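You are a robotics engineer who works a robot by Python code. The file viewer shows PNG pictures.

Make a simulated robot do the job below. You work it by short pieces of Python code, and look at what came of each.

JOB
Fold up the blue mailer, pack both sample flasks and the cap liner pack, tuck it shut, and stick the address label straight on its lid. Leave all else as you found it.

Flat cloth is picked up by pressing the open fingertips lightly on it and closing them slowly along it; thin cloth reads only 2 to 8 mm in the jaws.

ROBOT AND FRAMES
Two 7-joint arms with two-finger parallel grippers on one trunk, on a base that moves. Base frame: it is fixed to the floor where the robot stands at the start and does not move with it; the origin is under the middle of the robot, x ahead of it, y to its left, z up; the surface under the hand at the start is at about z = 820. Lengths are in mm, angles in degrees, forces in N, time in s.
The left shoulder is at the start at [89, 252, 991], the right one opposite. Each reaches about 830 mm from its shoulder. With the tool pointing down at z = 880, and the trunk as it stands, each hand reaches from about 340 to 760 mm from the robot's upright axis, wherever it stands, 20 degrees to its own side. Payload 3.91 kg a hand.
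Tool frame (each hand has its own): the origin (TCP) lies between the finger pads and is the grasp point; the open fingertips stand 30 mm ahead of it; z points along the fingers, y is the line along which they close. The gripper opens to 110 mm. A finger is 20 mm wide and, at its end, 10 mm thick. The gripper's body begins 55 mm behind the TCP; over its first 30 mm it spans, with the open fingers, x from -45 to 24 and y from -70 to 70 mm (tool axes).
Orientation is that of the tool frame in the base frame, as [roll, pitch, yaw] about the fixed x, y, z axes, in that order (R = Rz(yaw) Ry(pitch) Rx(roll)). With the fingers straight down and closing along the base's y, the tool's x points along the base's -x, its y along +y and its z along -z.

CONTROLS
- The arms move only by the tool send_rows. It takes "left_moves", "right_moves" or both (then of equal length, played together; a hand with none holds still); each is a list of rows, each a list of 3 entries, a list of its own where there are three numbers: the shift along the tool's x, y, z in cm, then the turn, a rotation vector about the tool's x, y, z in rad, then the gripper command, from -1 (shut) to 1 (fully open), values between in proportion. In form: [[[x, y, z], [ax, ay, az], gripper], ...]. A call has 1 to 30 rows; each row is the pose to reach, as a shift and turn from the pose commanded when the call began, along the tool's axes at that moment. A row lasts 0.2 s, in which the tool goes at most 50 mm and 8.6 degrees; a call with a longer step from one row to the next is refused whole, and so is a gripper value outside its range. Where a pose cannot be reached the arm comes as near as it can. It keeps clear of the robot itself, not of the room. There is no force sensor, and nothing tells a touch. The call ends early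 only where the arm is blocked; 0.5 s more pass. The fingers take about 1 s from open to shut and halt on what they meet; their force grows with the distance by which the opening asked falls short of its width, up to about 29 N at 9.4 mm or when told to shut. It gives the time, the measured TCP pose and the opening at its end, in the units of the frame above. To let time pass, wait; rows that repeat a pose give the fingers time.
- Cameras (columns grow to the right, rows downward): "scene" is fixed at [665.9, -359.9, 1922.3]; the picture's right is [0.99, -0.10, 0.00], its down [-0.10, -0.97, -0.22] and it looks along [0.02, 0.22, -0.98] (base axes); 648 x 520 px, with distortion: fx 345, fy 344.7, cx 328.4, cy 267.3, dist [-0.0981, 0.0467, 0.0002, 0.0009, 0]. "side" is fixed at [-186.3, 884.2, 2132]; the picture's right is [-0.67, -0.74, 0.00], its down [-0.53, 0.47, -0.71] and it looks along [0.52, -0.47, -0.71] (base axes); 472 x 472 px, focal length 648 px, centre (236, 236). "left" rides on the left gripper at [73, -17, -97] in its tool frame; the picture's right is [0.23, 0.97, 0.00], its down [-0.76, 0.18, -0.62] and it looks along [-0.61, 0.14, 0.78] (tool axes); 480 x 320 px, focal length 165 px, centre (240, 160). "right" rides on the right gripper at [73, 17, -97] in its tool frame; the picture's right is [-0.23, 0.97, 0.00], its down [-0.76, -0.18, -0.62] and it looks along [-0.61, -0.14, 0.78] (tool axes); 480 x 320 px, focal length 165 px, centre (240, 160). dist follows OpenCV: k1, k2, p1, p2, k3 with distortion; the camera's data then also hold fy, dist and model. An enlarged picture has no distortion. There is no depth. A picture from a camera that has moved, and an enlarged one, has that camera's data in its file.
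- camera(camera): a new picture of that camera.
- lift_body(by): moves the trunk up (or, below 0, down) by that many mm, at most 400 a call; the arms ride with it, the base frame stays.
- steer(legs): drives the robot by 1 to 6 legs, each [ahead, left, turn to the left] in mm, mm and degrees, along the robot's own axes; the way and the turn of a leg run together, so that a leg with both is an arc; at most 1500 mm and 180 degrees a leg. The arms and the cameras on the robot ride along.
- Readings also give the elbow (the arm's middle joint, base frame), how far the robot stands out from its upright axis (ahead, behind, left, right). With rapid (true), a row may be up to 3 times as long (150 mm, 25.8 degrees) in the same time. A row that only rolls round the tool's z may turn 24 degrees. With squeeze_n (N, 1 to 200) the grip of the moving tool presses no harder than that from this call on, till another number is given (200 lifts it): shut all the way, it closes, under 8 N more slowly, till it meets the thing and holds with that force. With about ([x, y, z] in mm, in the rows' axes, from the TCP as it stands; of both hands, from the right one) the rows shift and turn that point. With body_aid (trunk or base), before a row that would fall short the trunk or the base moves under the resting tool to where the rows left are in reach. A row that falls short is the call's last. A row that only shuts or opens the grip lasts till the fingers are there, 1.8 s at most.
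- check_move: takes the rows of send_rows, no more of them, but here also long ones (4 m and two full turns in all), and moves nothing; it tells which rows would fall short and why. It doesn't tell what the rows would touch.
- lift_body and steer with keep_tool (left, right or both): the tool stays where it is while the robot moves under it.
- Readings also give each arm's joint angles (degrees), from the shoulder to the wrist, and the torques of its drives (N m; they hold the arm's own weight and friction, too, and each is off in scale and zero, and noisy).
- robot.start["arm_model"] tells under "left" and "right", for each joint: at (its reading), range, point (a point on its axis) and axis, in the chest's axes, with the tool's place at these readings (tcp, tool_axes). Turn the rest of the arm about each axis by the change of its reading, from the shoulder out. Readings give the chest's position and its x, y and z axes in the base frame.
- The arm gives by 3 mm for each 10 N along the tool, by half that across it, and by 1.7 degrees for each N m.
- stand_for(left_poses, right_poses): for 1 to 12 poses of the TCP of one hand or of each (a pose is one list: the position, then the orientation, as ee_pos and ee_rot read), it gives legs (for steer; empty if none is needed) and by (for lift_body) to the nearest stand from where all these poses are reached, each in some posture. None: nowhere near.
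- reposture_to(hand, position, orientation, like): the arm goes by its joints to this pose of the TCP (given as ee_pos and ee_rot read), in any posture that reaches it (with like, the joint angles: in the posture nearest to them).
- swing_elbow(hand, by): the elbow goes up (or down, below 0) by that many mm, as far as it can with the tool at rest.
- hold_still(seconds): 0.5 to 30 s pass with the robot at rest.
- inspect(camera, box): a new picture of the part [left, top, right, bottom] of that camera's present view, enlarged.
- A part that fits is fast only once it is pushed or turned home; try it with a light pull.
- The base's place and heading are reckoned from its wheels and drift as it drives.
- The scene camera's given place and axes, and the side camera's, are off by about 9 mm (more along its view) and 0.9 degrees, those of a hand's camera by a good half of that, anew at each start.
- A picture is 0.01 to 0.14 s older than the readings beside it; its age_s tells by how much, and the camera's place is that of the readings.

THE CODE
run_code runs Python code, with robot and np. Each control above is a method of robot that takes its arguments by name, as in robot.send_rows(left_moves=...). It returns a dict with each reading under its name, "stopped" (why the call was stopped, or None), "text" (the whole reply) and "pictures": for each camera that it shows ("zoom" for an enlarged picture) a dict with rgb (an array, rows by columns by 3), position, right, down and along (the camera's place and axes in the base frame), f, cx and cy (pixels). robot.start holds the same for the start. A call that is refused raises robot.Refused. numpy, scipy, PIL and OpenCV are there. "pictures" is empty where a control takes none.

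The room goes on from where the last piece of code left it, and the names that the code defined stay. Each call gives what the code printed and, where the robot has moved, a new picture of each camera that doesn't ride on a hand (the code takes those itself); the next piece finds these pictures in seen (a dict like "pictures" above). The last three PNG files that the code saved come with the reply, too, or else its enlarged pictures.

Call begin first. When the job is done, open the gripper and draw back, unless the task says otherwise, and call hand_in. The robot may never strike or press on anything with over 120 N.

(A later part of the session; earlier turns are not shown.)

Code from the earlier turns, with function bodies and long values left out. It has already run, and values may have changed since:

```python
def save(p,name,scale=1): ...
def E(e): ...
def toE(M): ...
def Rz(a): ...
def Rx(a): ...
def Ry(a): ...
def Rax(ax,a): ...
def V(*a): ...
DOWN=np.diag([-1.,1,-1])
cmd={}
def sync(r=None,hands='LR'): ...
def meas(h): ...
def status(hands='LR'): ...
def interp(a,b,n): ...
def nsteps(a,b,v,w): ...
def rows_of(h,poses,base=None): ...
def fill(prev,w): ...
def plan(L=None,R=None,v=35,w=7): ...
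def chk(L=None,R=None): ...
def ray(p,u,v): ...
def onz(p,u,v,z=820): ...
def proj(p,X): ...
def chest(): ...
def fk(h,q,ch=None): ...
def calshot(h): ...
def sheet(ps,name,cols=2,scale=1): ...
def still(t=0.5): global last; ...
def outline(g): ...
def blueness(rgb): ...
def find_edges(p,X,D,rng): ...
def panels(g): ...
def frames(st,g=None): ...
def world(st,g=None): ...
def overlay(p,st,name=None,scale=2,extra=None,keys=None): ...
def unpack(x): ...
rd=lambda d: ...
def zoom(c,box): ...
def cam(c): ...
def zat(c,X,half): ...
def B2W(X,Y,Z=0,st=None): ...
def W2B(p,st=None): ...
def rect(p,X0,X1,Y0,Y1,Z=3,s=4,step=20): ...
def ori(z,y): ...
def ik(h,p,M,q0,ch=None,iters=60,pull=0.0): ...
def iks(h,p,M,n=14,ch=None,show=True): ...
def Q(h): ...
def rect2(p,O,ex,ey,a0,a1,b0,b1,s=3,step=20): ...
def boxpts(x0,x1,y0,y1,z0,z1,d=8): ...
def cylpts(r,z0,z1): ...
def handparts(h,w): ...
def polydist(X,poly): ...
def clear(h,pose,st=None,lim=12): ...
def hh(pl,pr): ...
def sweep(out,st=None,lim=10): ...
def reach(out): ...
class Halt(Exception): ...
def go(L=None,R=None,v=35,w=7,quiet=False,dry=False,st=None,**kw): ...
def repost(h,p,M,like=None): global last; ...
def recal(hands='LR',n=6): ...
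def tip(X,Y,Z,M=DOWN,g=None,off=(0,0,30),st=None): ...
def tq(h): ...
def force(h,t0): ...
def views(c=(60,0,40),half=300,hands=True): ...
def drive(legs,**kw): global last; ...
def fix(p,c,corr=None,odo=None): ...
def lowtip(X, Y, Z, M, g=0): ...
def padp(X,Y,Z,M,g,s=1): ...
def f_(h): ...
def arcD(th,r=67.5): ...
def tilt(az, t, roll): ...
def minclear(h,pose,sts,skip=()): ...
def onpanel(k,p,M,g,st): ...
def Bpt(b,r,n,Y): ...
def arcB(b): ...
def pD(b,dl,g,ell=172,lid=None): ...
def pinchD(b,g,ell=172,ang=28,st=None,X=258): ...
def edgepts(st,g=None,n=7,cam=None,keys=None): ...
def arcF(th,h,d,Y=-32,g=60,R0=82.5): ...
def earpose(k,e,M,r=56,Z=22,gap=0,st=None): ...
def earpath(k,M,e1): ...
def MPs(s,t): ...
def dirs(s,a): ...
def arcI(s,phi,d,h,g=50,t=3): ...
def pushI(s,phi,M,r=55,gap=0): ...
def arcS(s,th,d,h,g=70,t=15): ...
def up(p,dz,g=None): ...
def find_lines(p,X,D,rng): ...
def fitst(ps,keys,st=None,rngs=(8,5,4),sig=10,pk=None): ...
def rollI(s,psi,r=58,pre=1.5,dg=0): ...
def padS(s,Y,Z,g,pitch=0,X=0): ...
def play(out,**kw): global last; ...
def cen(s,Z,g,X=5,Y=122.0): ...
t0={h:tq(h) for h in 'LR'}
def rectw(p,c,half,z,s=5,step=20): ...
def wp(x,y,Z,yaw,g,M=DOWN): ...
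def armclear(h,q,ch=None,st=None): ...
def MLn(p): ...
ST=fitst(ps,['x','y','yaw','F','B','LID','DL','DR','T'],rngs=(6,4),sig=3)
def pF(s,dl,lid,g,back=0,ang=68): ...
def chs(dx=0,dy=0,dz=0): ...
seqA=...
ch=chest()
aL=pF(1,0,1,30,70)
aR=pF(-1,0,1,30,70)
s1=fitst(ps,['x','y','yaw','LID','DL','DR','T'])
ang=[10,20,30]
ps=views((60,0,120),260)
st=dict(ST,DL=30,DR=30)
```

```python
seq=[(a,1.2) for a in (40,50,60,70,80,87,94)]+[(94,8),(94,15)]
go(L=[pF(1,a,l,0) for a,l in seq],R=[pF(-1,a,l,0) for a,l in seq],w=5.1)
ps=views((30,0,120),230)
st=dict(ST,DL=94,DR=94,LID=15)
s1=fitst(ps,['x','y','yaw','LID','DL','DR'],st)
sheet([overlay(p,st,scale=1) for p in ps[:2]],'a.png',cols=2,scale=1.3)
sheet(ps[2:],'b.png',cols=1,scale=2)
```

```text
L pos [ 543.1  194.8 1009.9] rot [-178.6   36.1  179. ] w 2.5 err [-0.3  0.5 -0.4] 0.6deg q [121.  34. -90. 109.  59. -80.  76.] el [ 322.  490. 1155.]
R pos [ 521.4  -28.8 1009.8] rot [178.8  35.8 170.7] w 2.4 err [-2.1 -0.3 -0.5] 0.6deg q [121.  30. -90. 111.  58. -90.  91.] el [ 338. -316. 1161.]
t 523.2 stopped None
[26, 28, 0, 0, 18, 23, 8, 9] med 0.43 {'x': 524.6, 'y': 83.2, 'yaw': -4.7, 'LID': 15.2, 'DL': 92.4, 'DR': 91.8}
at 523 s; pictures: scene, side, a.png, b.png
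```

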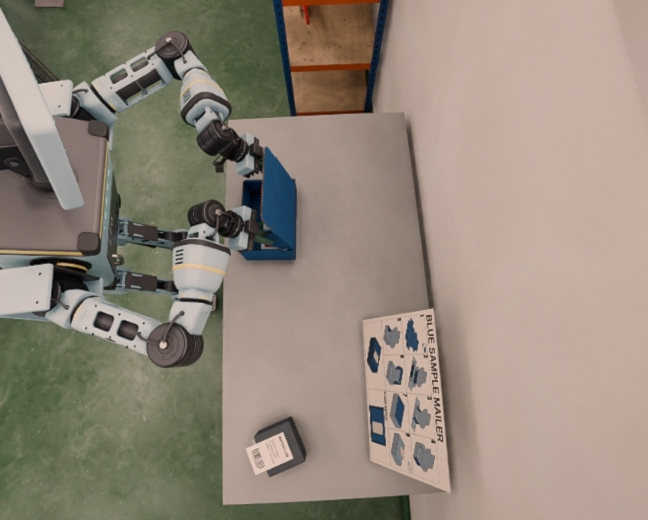

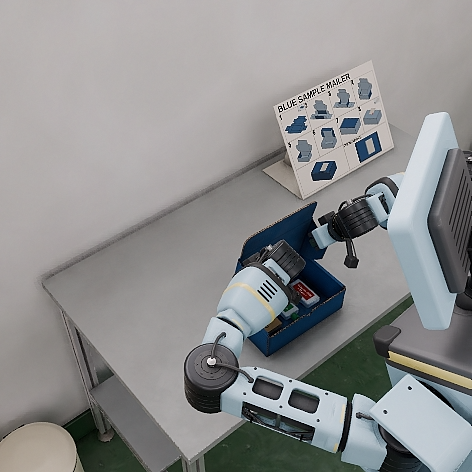

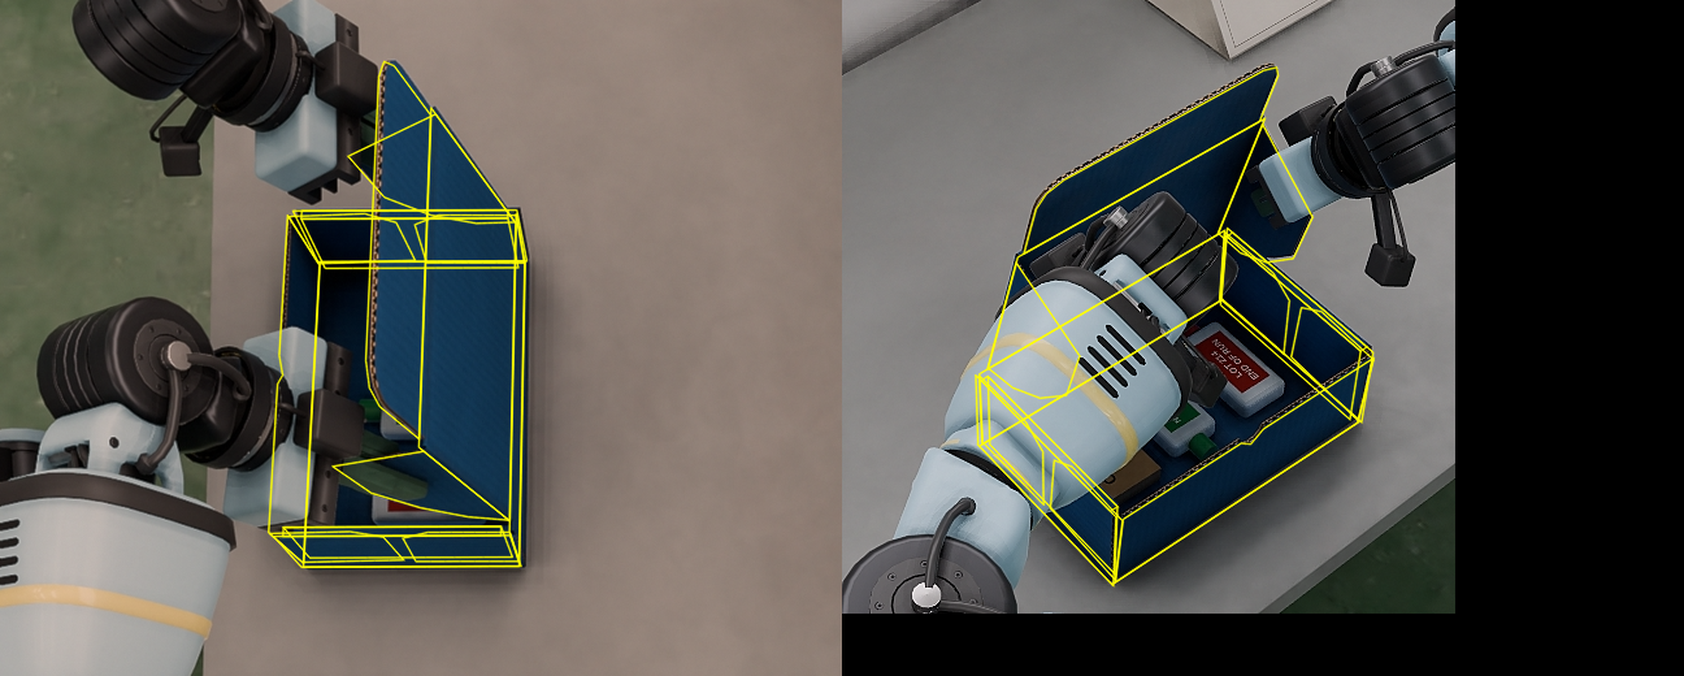

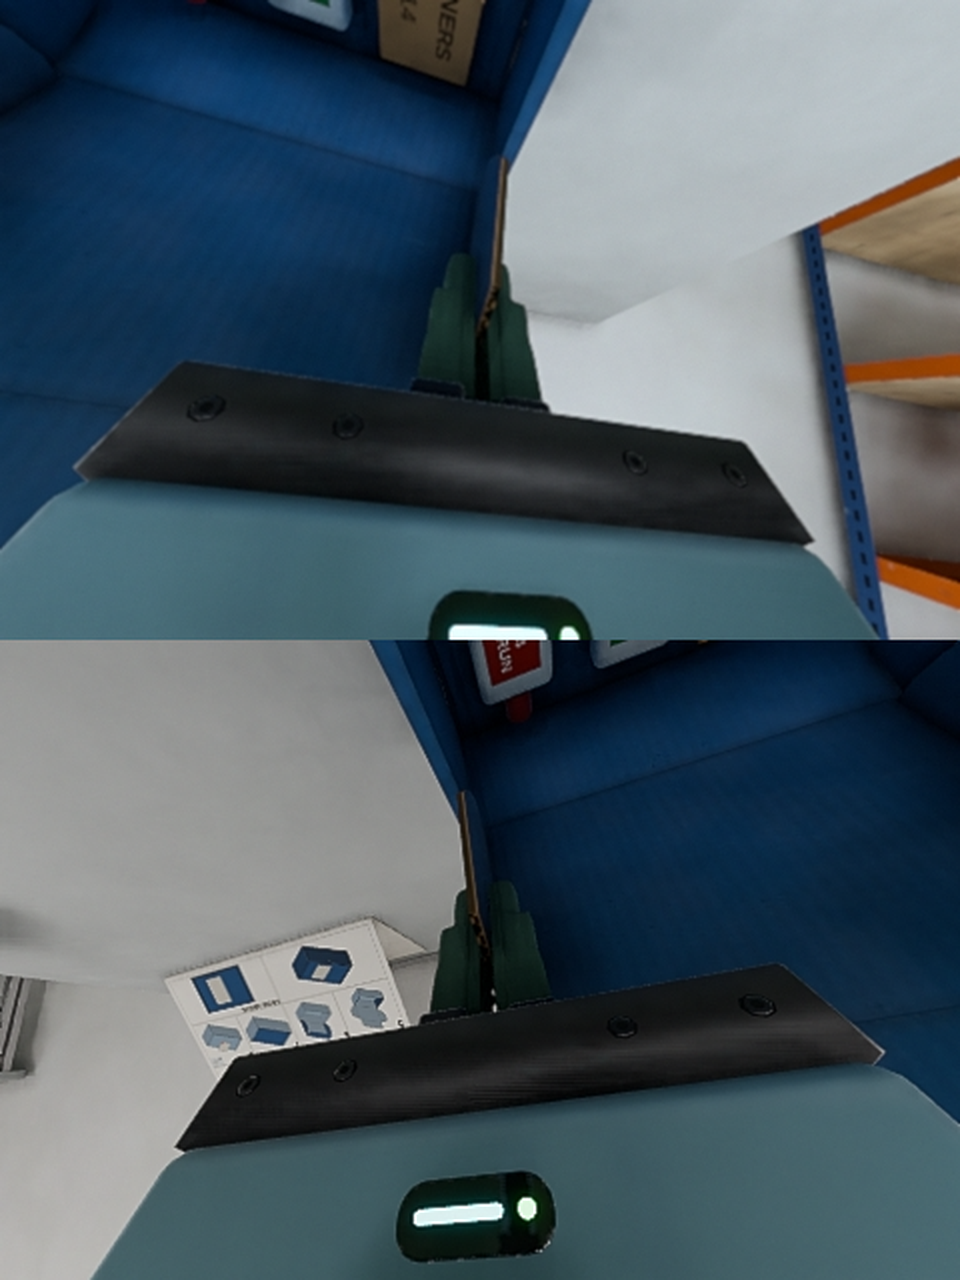

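```python
seq=[(94,22),(94,29),(94,36)]
go(L=[pF(1,a,l,0) for a,l in seq],R=[pF(-1,a,l,0) for a,l in seq],w=3.6)
ps=views((30,0,100),200)
st=dict(ST,DL=92,DR=92,LID=36,x=524.5)
s1=fitst(ps,['x','y','yaw','LID','DL','DR'],st)
sheet(ps[:2],'a.png',cols=2,scale=1.3)
zs=[zoom('left',[170,0,350,150]),zoom('right',[130,0,310,150])]
sheet(zs,'b.png',cols=2,scale=1.6)
```

```text
L pos [509.8 197.5 979.5] rot [-175.5   57.1 -178.3] w 2.5 err [-0.4  0.2  1.4] 0.3deg q [114.  38. -98. 126.  25. -82.  95.] el [ 311.  512. 1123.]
R pos [490.  -26.4 977.3] rot [176.2  57.2 169. ] w 2.4 err [-0.3 -0.8 -0.8] 0.6deg q [ 118.   29. -103.  126.   28.  -96.  109.] el [ 342. -314. 1137.]
t 525.0 stopped None
[23, 12, 0, 0, 13, 11, 10, 3] med 0.48 {'x': 524.2, 'y': 84.2, 'yaw': -4.9, 'LID': 36.3, 'DL': 92.6, 'DR': 91.1}
at 525 s; pictures: scene, side, a.png, b.png
```

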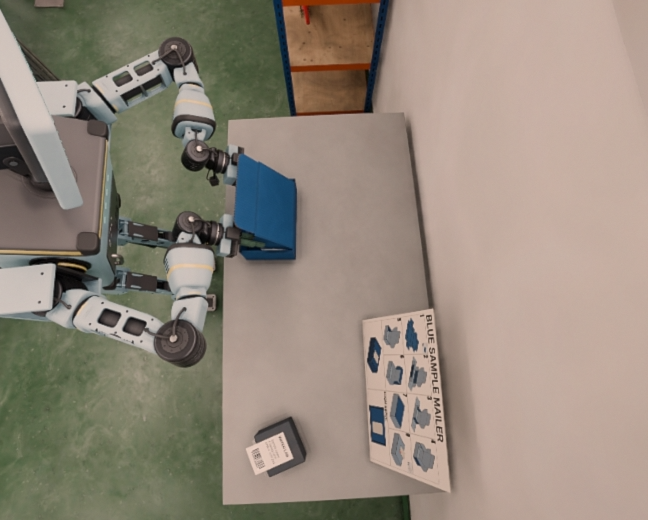

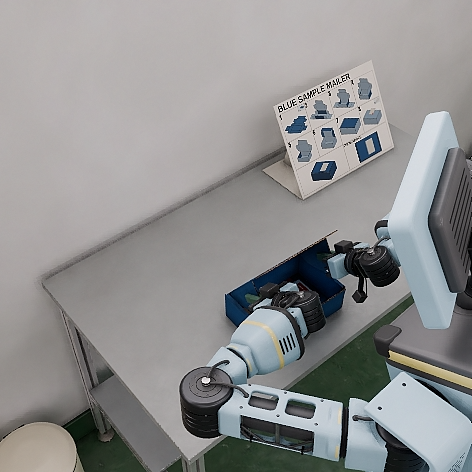

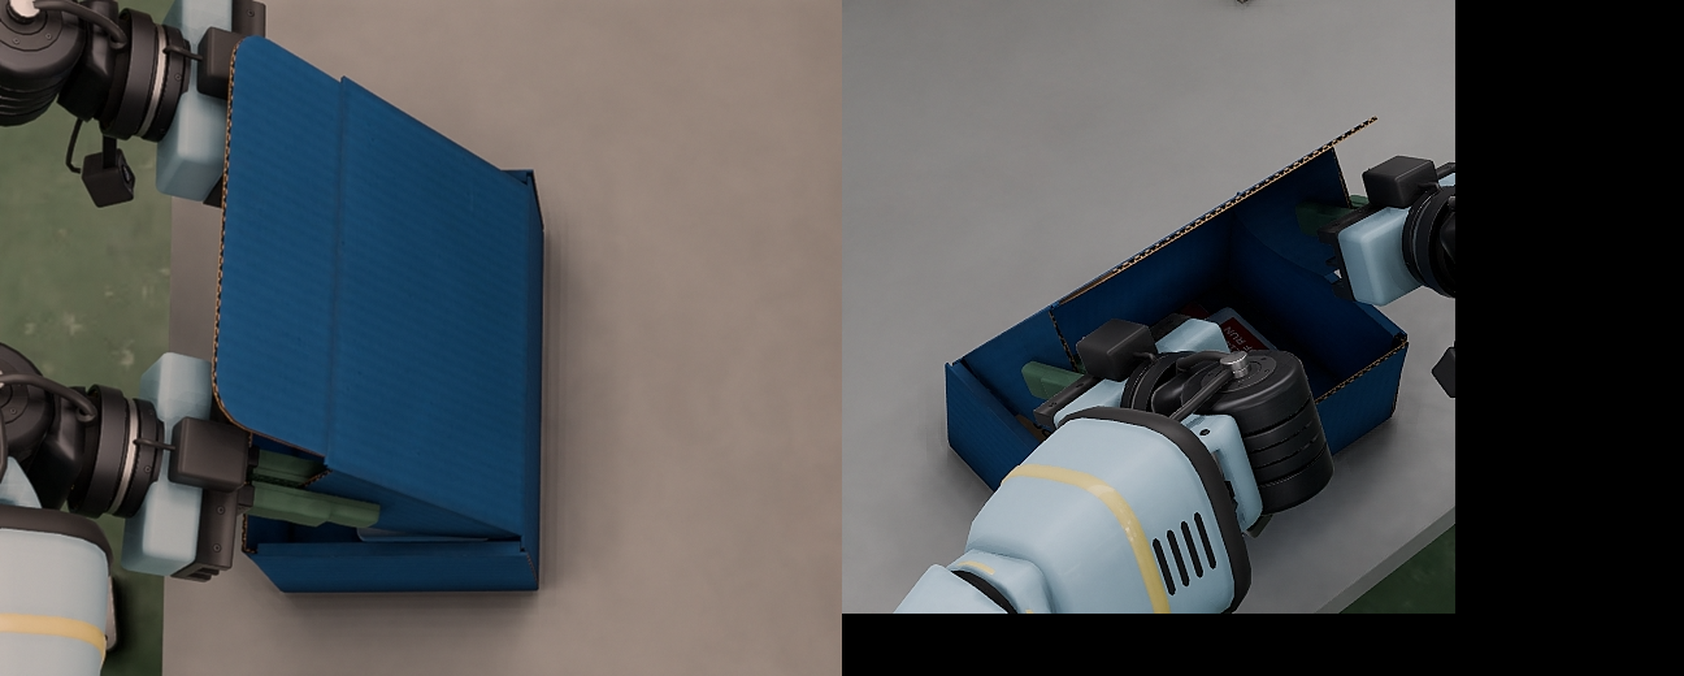

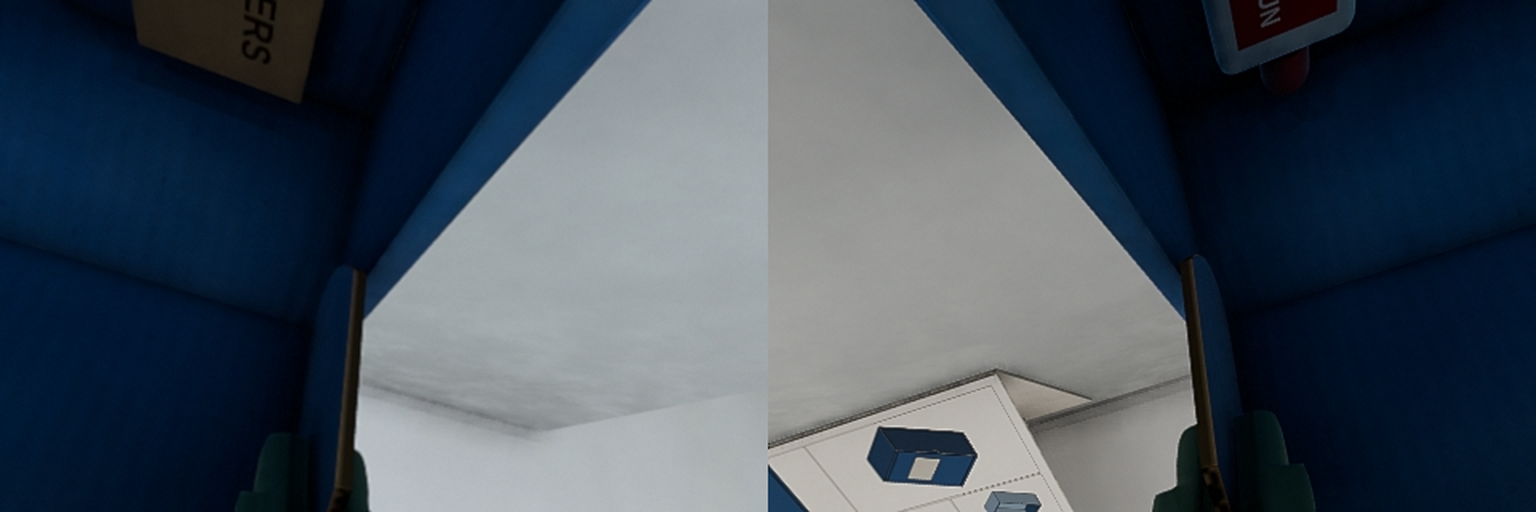

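```python
for l in (48,52,54,56,58):
    st=dict(ST,DL=93,DR=93,LID=l,x=524.3)
    print(l,{k:round(v,1) for k,v in clear('L',pF(1,94,l,2.5),st,14).items() if k[1] not in('DL',)},{k:round(v,1) for k,v in clear('R',pF(-1,94,l,2.5),st,14).items() if k[1] not in('DR',)})
seq=[(94,42),(94,48),(94,53)]
go(L=[pF(1,a,l,0) for a,l in seq],R=[pF(-1,a,l,0) for a,l in seq],w=3.1)
ps=views((30,0,100),200)
st=dict(ST,DL=92,DR=92,LID=53,x=524.5)
s1=fitst(ps,['x','y','yaw','LID','DL','DR'],st)
sheet(ps[:2],'a.png',cols=2,scale=1.3)
sheet(ps[2:],'b.png',cols=2,scale=1.6)
```

```text
48 {} {}
52 {} {}
54 {} {}
56 {('f+', 'PL'): np.float64(13.6)} {('f-', 'PR'): np.float64(13.6)}
58 {('f+', 'EFL'): np.float64(13.1), ('f+', 'SL'): np.float64(12.3), ('f+', 'PL'): np.float64(10.2), ('f+', 'IL'): np.float64(12.0), ('f-', 'PL'): np.float64(13.5)} {('f+', 'PR'): np.float64(13.2), ('f+', 'IR'): np.float64(13.8), ('f-', 'EFR'): np.float64(13.0), ('f-', 'SR'): np.float64(12.2), ('f-', 'PR'): np.float64(10.2), ('f-', 'IR'): np.float64(12.1)}
L pos [493.1 198.9 945.6] rot [-168.9   73.7 -172.5] w 2.5 err [-0.2  0.1  1. ] 0.6deg q [ 105.   37. -107.  128.   -7.  -87.  105.] el [ 303.  507. 1074.]
R pos [471.8 -24.  944.6] rot [169.6  73.9 162.8] w 2.4 err [-1.6  0.  -0. ] 0.5deg q [ 112.   25. -115.  127.    3. -106.  118.] el [ 347. -291. 1104.]
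t 526.6 stopped None
[17, 16, 7, 2, 3, 18, 2, 5] med 0.47 {'x': 523.8, 'y': 83.7, 'yaw': -4.9, 'LID': 52.9, 'DL': 93.9, 'DR': 91.9}
at 527 s; pictures: scene, side, a.png, b.png
```

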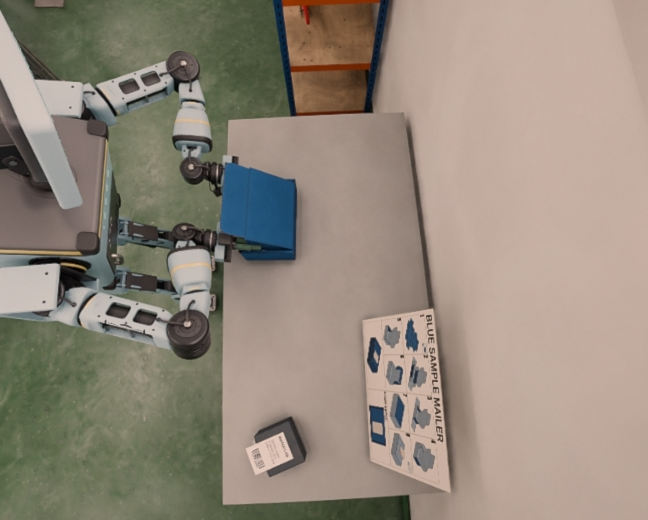

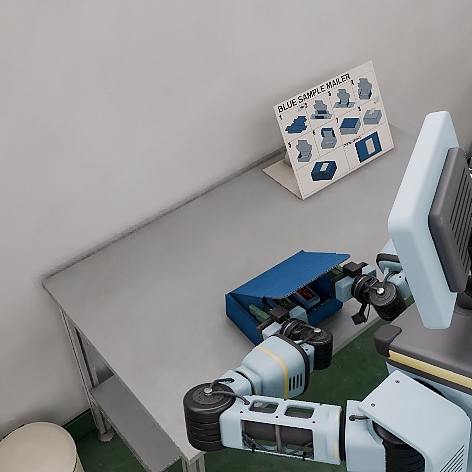

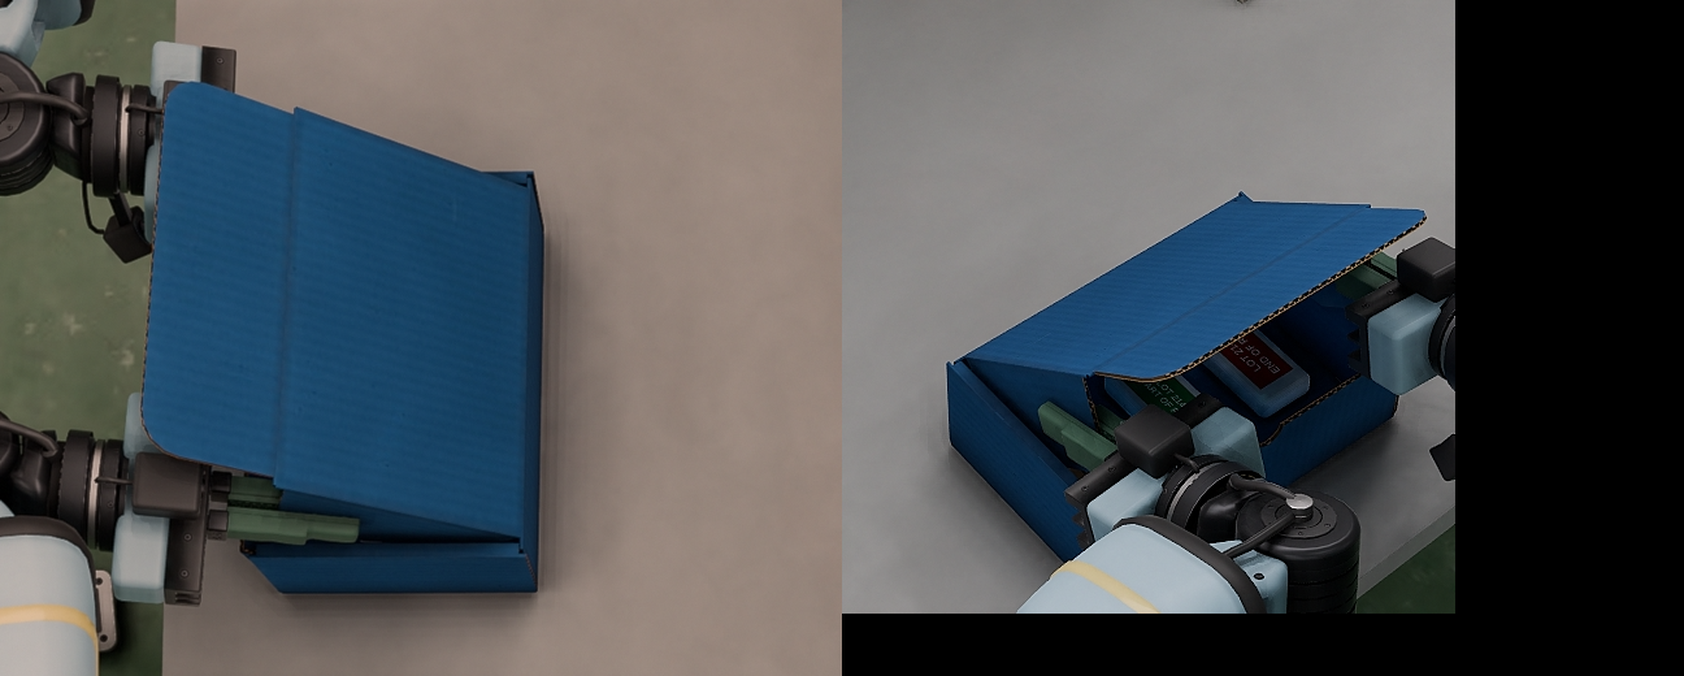

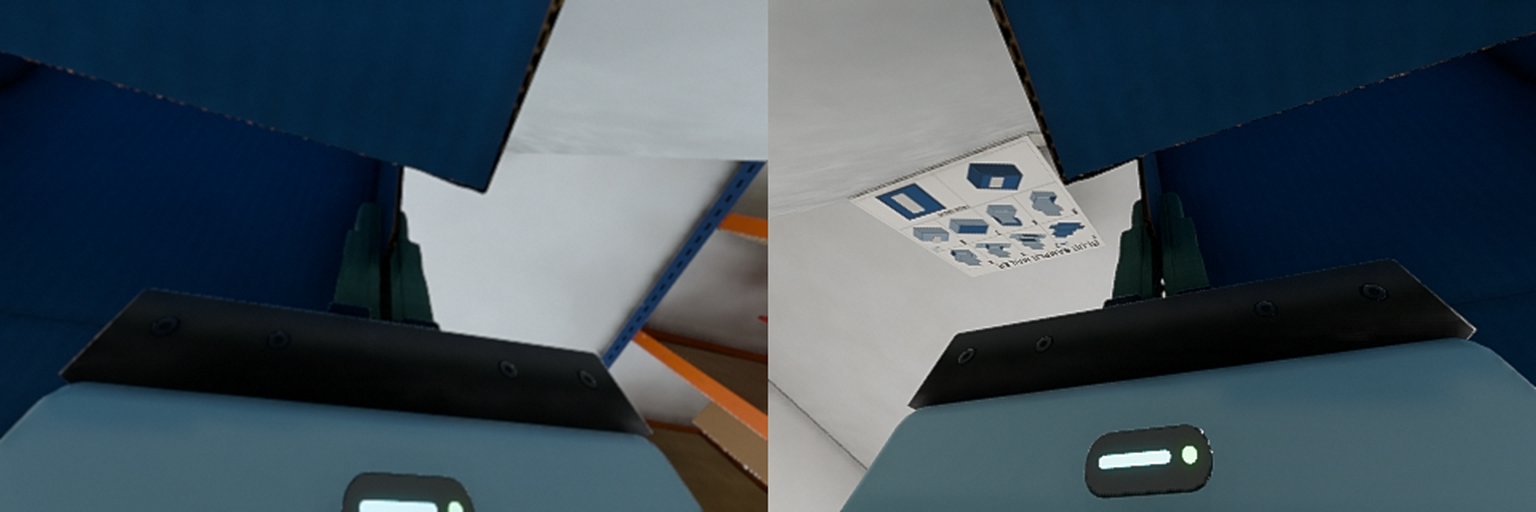

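```python
go(L=pF(1,93.5,57,0),R=pF(-1,93.5,57,0),w=2.1)
ST0=dict(ST)   # frame in which the pinches were planned
ST.update(x=524.0,y=83.8,yaw=-4.9,LID=57,DL=90,DR=92)
def lidpt(a,Y,lid,out=1.35,st=None):
    st=dict(st or ST,LID=lid); T,_=frames(st); R_,t=T['LID']; return R_@V(164.5+a,Y,-out)+t
MB=tilt(0,0,180)
def hold(lid,a=60,Y=20,g=50,dz=0,M=None):
    Mw=Rz(ST['yaw'])@(MB if M is None else M)
    return (lidpt(a,Y,lid)-Mw@V(-8.5,0,29.5)+V(0,0,dz),Mw,g)
print(MB, W2B(hold(57)[0]))
pL,ML,_=cmd['L']
w1=(pL,ML,16); w2=(pL-ML[:,2]*58,ML,16)
print(W2B(w2[0]+30*ML[:,2]))
w3=tip(-70,215,150,tilt(-15,70,0),16)
w4=tip(-20,230,200,tilt(-60,25,60),30)
w5=tip(35,190,215,tilt(0,0,-120),50)
for r in (-60,60): print(r,tilt(0,0,r)[:,0])
q=Q('L')
for wv in (w2,w3):
    q,e=ik('L',wv[0],wv[1],q,pull=.1); print(q.round(0),e,fk('L',q)[2][3].round(0))
go(L=[w1,w2,w3],dry=True)
```

```text
L pos [489.8 198.2 935.3] rot [-165.5   77.8 -169.3] w 2.5 err [-1.  -1.2 -0.8] 0.4deg q [ 103.   37. -109.  127.  -14.  -88.  107.] el [ 303.  506. 1063.]
R pos [470.1 -24.7 934.8] rot [167.2  78.1 161. ] w 2.4 err [-0.7 -0.5 -1.3] 0.7deg q [ 111.   24. -118.  126.   -3. -108.  119.] el [ 349. -283. 1092.]
t 527.5 stopped None
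[[ 1. -0.  0.]
 [-0. -1.  0.]
 [ 0.  0. -1.]] [ 41.9  20.  148.3]
[-70.4 111.8 121.8]
-60 [-0.5  0.9  0. ]
60 [-0.5 -0.9  0. ]
[ 73.  40. -82. 138. -25. -90.  83.] 1.4396603314214798e-15 [232. 522. 955.]
[ 78.  74. -71. 142.   4. -48.  76.] 1.4653677650495176e-15 [ 126.  642. 1074.]
n 7 clear: {'L-f+-DL': (2, 1), 'L-f--DL': (9, 0)}
at 527 s; pictures: scene, side
```

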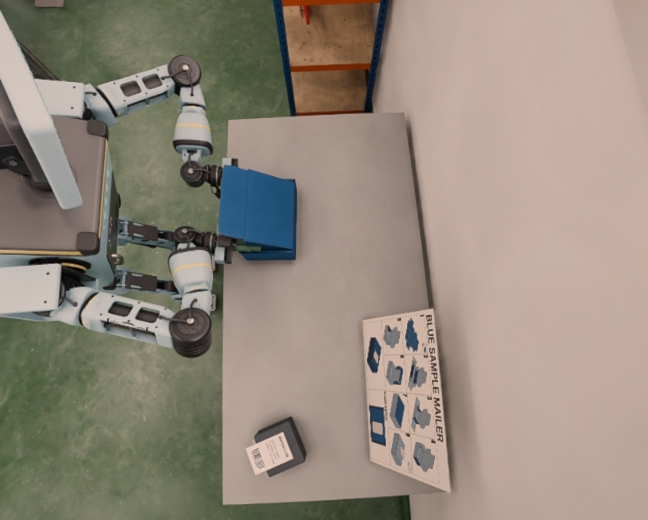

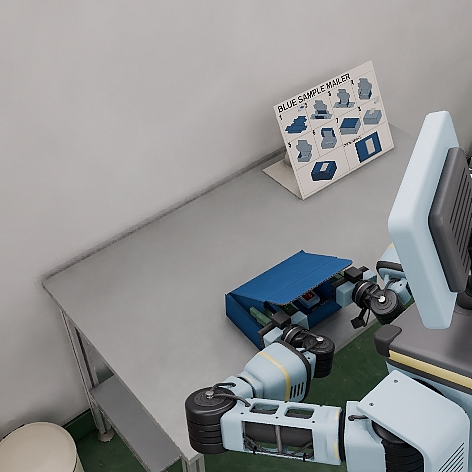

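```python
w2=(pL-ML[:,2]*58+V(0,2,0),ML,16)
w3=tip(-72,200,128,tilt(-10,70,0),16)
w4=tip(-5,230,160,tilt(-15,35,0),30)
w5=tip(35,210,200,tilt(0,0,-70),50)
w6=tip(42,130,185,tilt(0,0,-135),50)
w7=hold(57,dz=30)
def qpath(h,ws,q=None,ch=None):
    q=Q(h) if q is None else q
    out=plan(**{h:ws})[h]; 
    for i,wv in enumerate(out):
        q,e=ik(h,wv[0],wv[1],q,ch,pull=.1,iters=20)
        if i%4==3 or i==len(out)-1 or e>3e-3: print(h,i,q.round(0),'e %.3f'%e,fk(h,q,ch)[2][3].round(0),armclear(h,q,ch))
    return q
qpath('L',[w1,w2,w3,w4,w5,w6,w7,hold(57)])
go(L=[w1,w2,w3,w4,w5,w6,w7],dry=True)
```

```text
L 3 [ 79.  50. -85. 141. -18. -82.  87.] e 0.000 [219. 566. 999.] [(336, 'T', None), (129, 'T', None)]
L 7 [ 90.  67. -75. 137.  25. -59.  66.] e 0.000 [ 173.  624. 1075.] [(366, 'T', None), (137, 'T', None)]
L 11 [105.  57. -72. 116.  67. -72.  39.] e 0.000 [ 231.  595. 1108.] [(348, 'T', None), (148, 'T', 261)]
L 15 [113.  48. -76. 100.  83. -82.   8.] e 0.000 [ 273.  559. 1134.] [(325, 'T', None), (173, 'T', 278)]
L 19 [123.  37. -84.  81.  93. -93. -19.] e 0.000 [ 313.  504. 1173.] [(290, 'T', None), (195, 'T', 303)]
L 23 [127.  28. -91.  71.  98. -97. -45.] e 0.000 [ 333.  459. 1197.] [(263, 'T', 322), (190, 'T', 322)]
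L 27 [127.  24. -92.  70.  98. -96. -68.] e 0.000 [ 342.  439. 1196.] [(246, 'T', 321), (172, 'T', 321)]
L 31 [126.  20. -92.  68.  98. -95. -92.] e 0.000 [ 349.  416. 1193.] [(225, 'T', 316), (156, 'T', 318)]
L 35 [ 124.   12.  -91.   65.   96.  -94. -113.] e 0.000 [ 360.  371. 1182.] [(182, 'T', 303), (120, 'T', 307)]
L 39 [ 119.    6.  -91.   61.   93.  -90. -130.] e 0.000 [ 365.  334. 1154.] [(136, 'T', 278), (74, 'T', 279)]
REACH: left hand would fall short: row 30 (row 30: the arm would meet the robot's body; short by 4.0 mm and 95.0 degrees; another posture of the arm reaches the last pose; with body_aid the robot looks for a place from which the rows are in reach) [ 0  1  3  4  5  7  8  9 10 12 13 14 16 17 18 20 21 22 24 25 26 28 29 30 31 33 34 35 37 38]
n 39 clear: {'L-f+-DL': (2, 0), 'L-f--DL': (9, 1)}
at 527 s; pictures: scene, side
```

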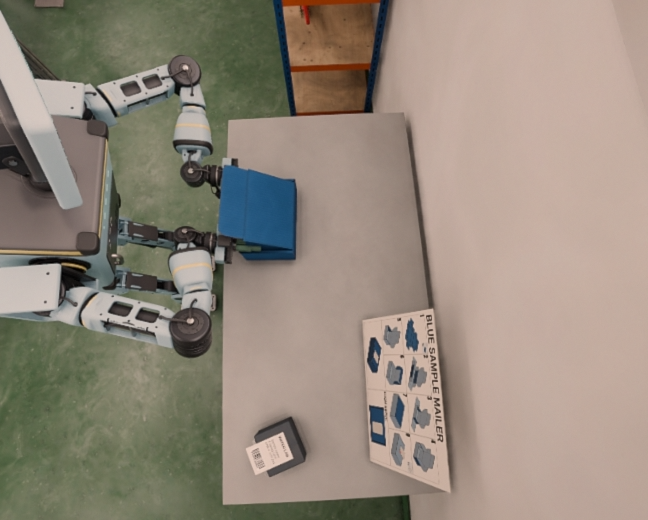

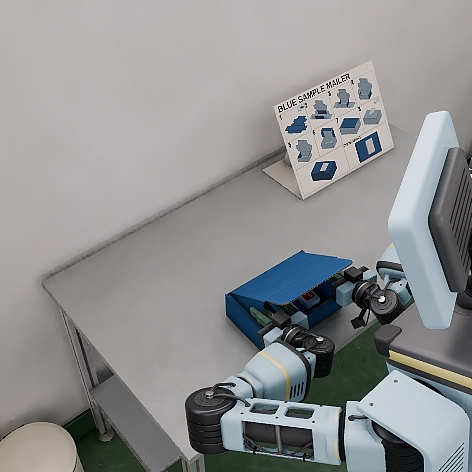

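```python
go(L=[w1,w1],v=10)
go(L=w2,v=15)
go(L=[w3,w4,w5])
ps=views((30,0,100),200)
s1=fitst(ps[:3],['x','y','yaw','LID','DL','T'],ST)
sheet([overlay(p,s1,scale=1) for p in ps[:2]],'a.png',cols=2,scale=1.3)
save(ps[2],'b.png',2)
go(L=[w6,w7,hold(57)],dry=True)
```

```text
L pos [489.5 199.  935.1] rot [-165.5   77.8 -169.3] w 15.8 err [-1.3 -0.4 -1. ] 0.4deg q [ 102.   37. -109.  127.  -14.  -88.  107.] el [ 301.  510. 1060.]
t 528.2 stopped None
L pos [433.2 206.3 947.6] rot [-165.5   77.8 -169.3] w 15.8 err [-0.9  1.2 -0.3] 0.4deg q [ 102.   38. -111.  138.  -17.  -98.  106.] el [ 294.  515. 1058.]
t 529.4 stopped None
L pos [ 577.1  289.6 1049.6] rot [-179.8    0.2  104.8] w 49.5 err [ 0.3 -0.4 -0.4] 0.4deg q [ 140.   27. -113.   71.  114.  -86.  -37.] el [ 316.  458. 1250.]
t 533.6 stopped None
[19, 9, 31, 1, 24, 0] med 0.42 {'x': 524.5, 'y': 82.6, 'yaw': -4.9, 'LID': 56.4, 'DL': 85.7, 'T': 1.5}
n 18 clear: {'L-f+-LID': (0, 17), 'L-f--LID': (0, 17)}
at 534 s; pictures: scene, side, a.png, b.png
```

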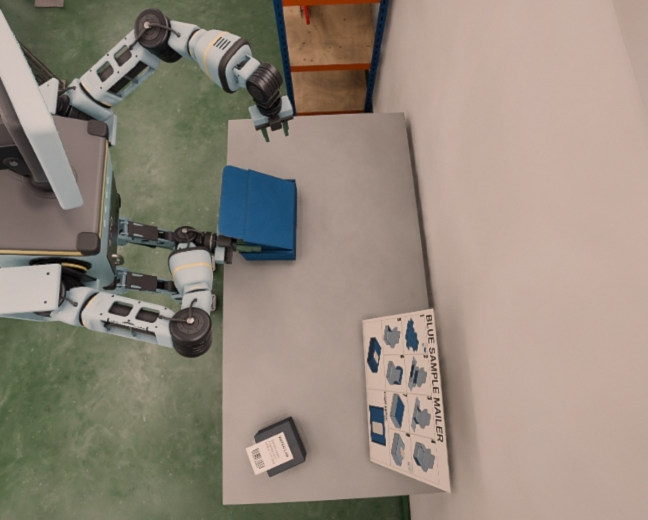

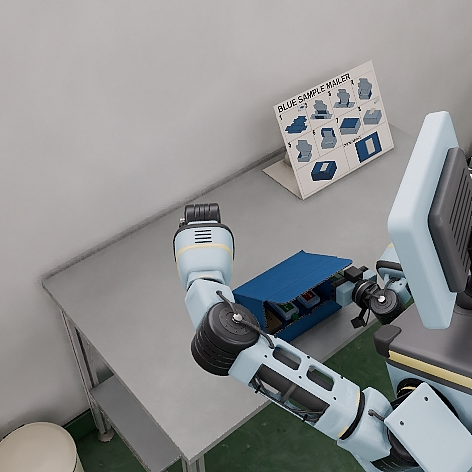

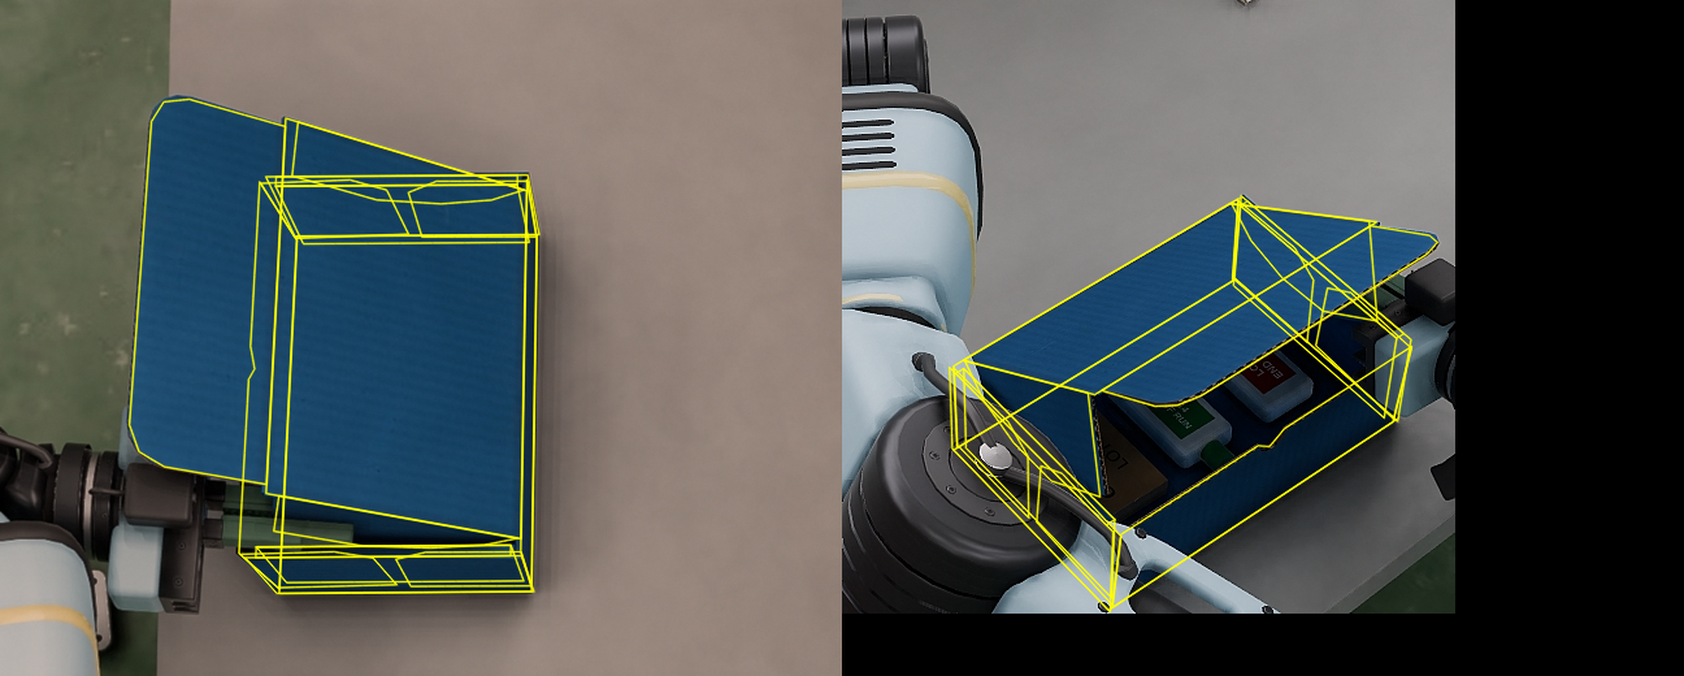

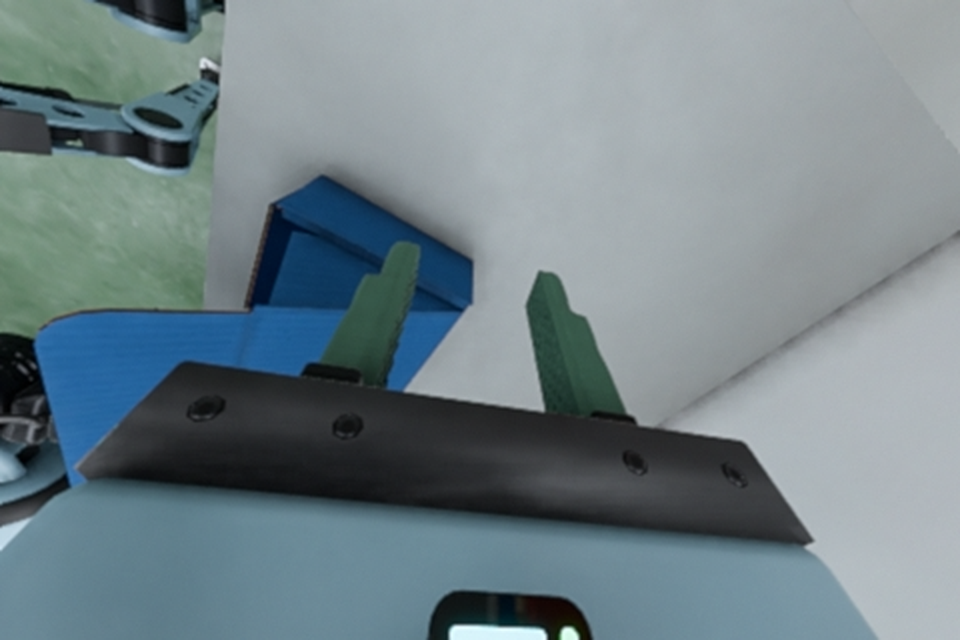

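```python
ST.update(x=524.3,y=83.0,LID=56.4,DL=87)
go(L=[w6,hold(56,dz=20)])
recal('L',4)
go(L=hold(53.5),v=8)
t0['L']=tq('L')
pR,MR,_=cmd['R']
go(R=[(pR,MR,16)]*3)
print(f_('L'))
r2=(pR-MR[:,2]*58+V(0,-2,0),MR,16)
go(R=r2,v=15)
print(f_('L'))
ps=views((30,0,100),200)
s1=fitst(ps,['x','y','yaw','LID','DL','DR','T'],ST)
sheet([overlay(p,s1,scale=1) for p in ps[:2]],'a.png',cols=2,scale=1.3)
sheet(ps[2:],'b.png',cols=2,scale=1.6)
```

```text
L pos [567.8  99.6 988.1] rot [179.7   0.   -5.4] w 49.5 err [-0.5  0.3 -1.1] 0.6deg q [ 127.    4. -103.   60.  105.  -85. -132.] el [ 362.  329. 1196.]
t 537.3 stopped None
recal L [-0.5  0.8 -0.3] [-0.4  0.  -0.1] [0.6 0.7 0.8]
L pos [569.   98.7 971.3] rot [-179.8    0.    -5.1] w 49.5 err [-0.9 -0.5  0.1] 0.3deg q [ 125.    4. -103.   59.  104.  -84. -132.] el [ 361.  326. 1187.]
t 540.5 stopped None
R pos [471.5 -25.9 934.5] rot [166.7  78.  160.3] w 16.0 err [ 0.7 -1.7 -1.6] 0.4deg q [ 111.   24. -119.  126.   -3. -108.  120.] el [ 348. -282. 1099.]
t 541.5 stopped None
[0.  0.  1.2]
R pos [413.2 -21.4 948. ] rot [167.7  77.6 161.1] w 16.0 err [-1.2 -1.6  0.1] 0.5deg q [  88.   27.  -98.  135.  -21. -115.   95.] el [ 307. -301.  986.]
t 543.0 stopped None
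[-0.5  0.   1.3]
[17, 18, 21, 0, 9, 14, 0, 2] med 0.69 {'x': 522.1, 'y': 86.1, 'yaw': -6.3, 'LID': 53.5, 'DL': 87.0, 'DR': 98.2, 'T': 0.7}
at 543 s; pictures: scene, side, a.png, b.png
```

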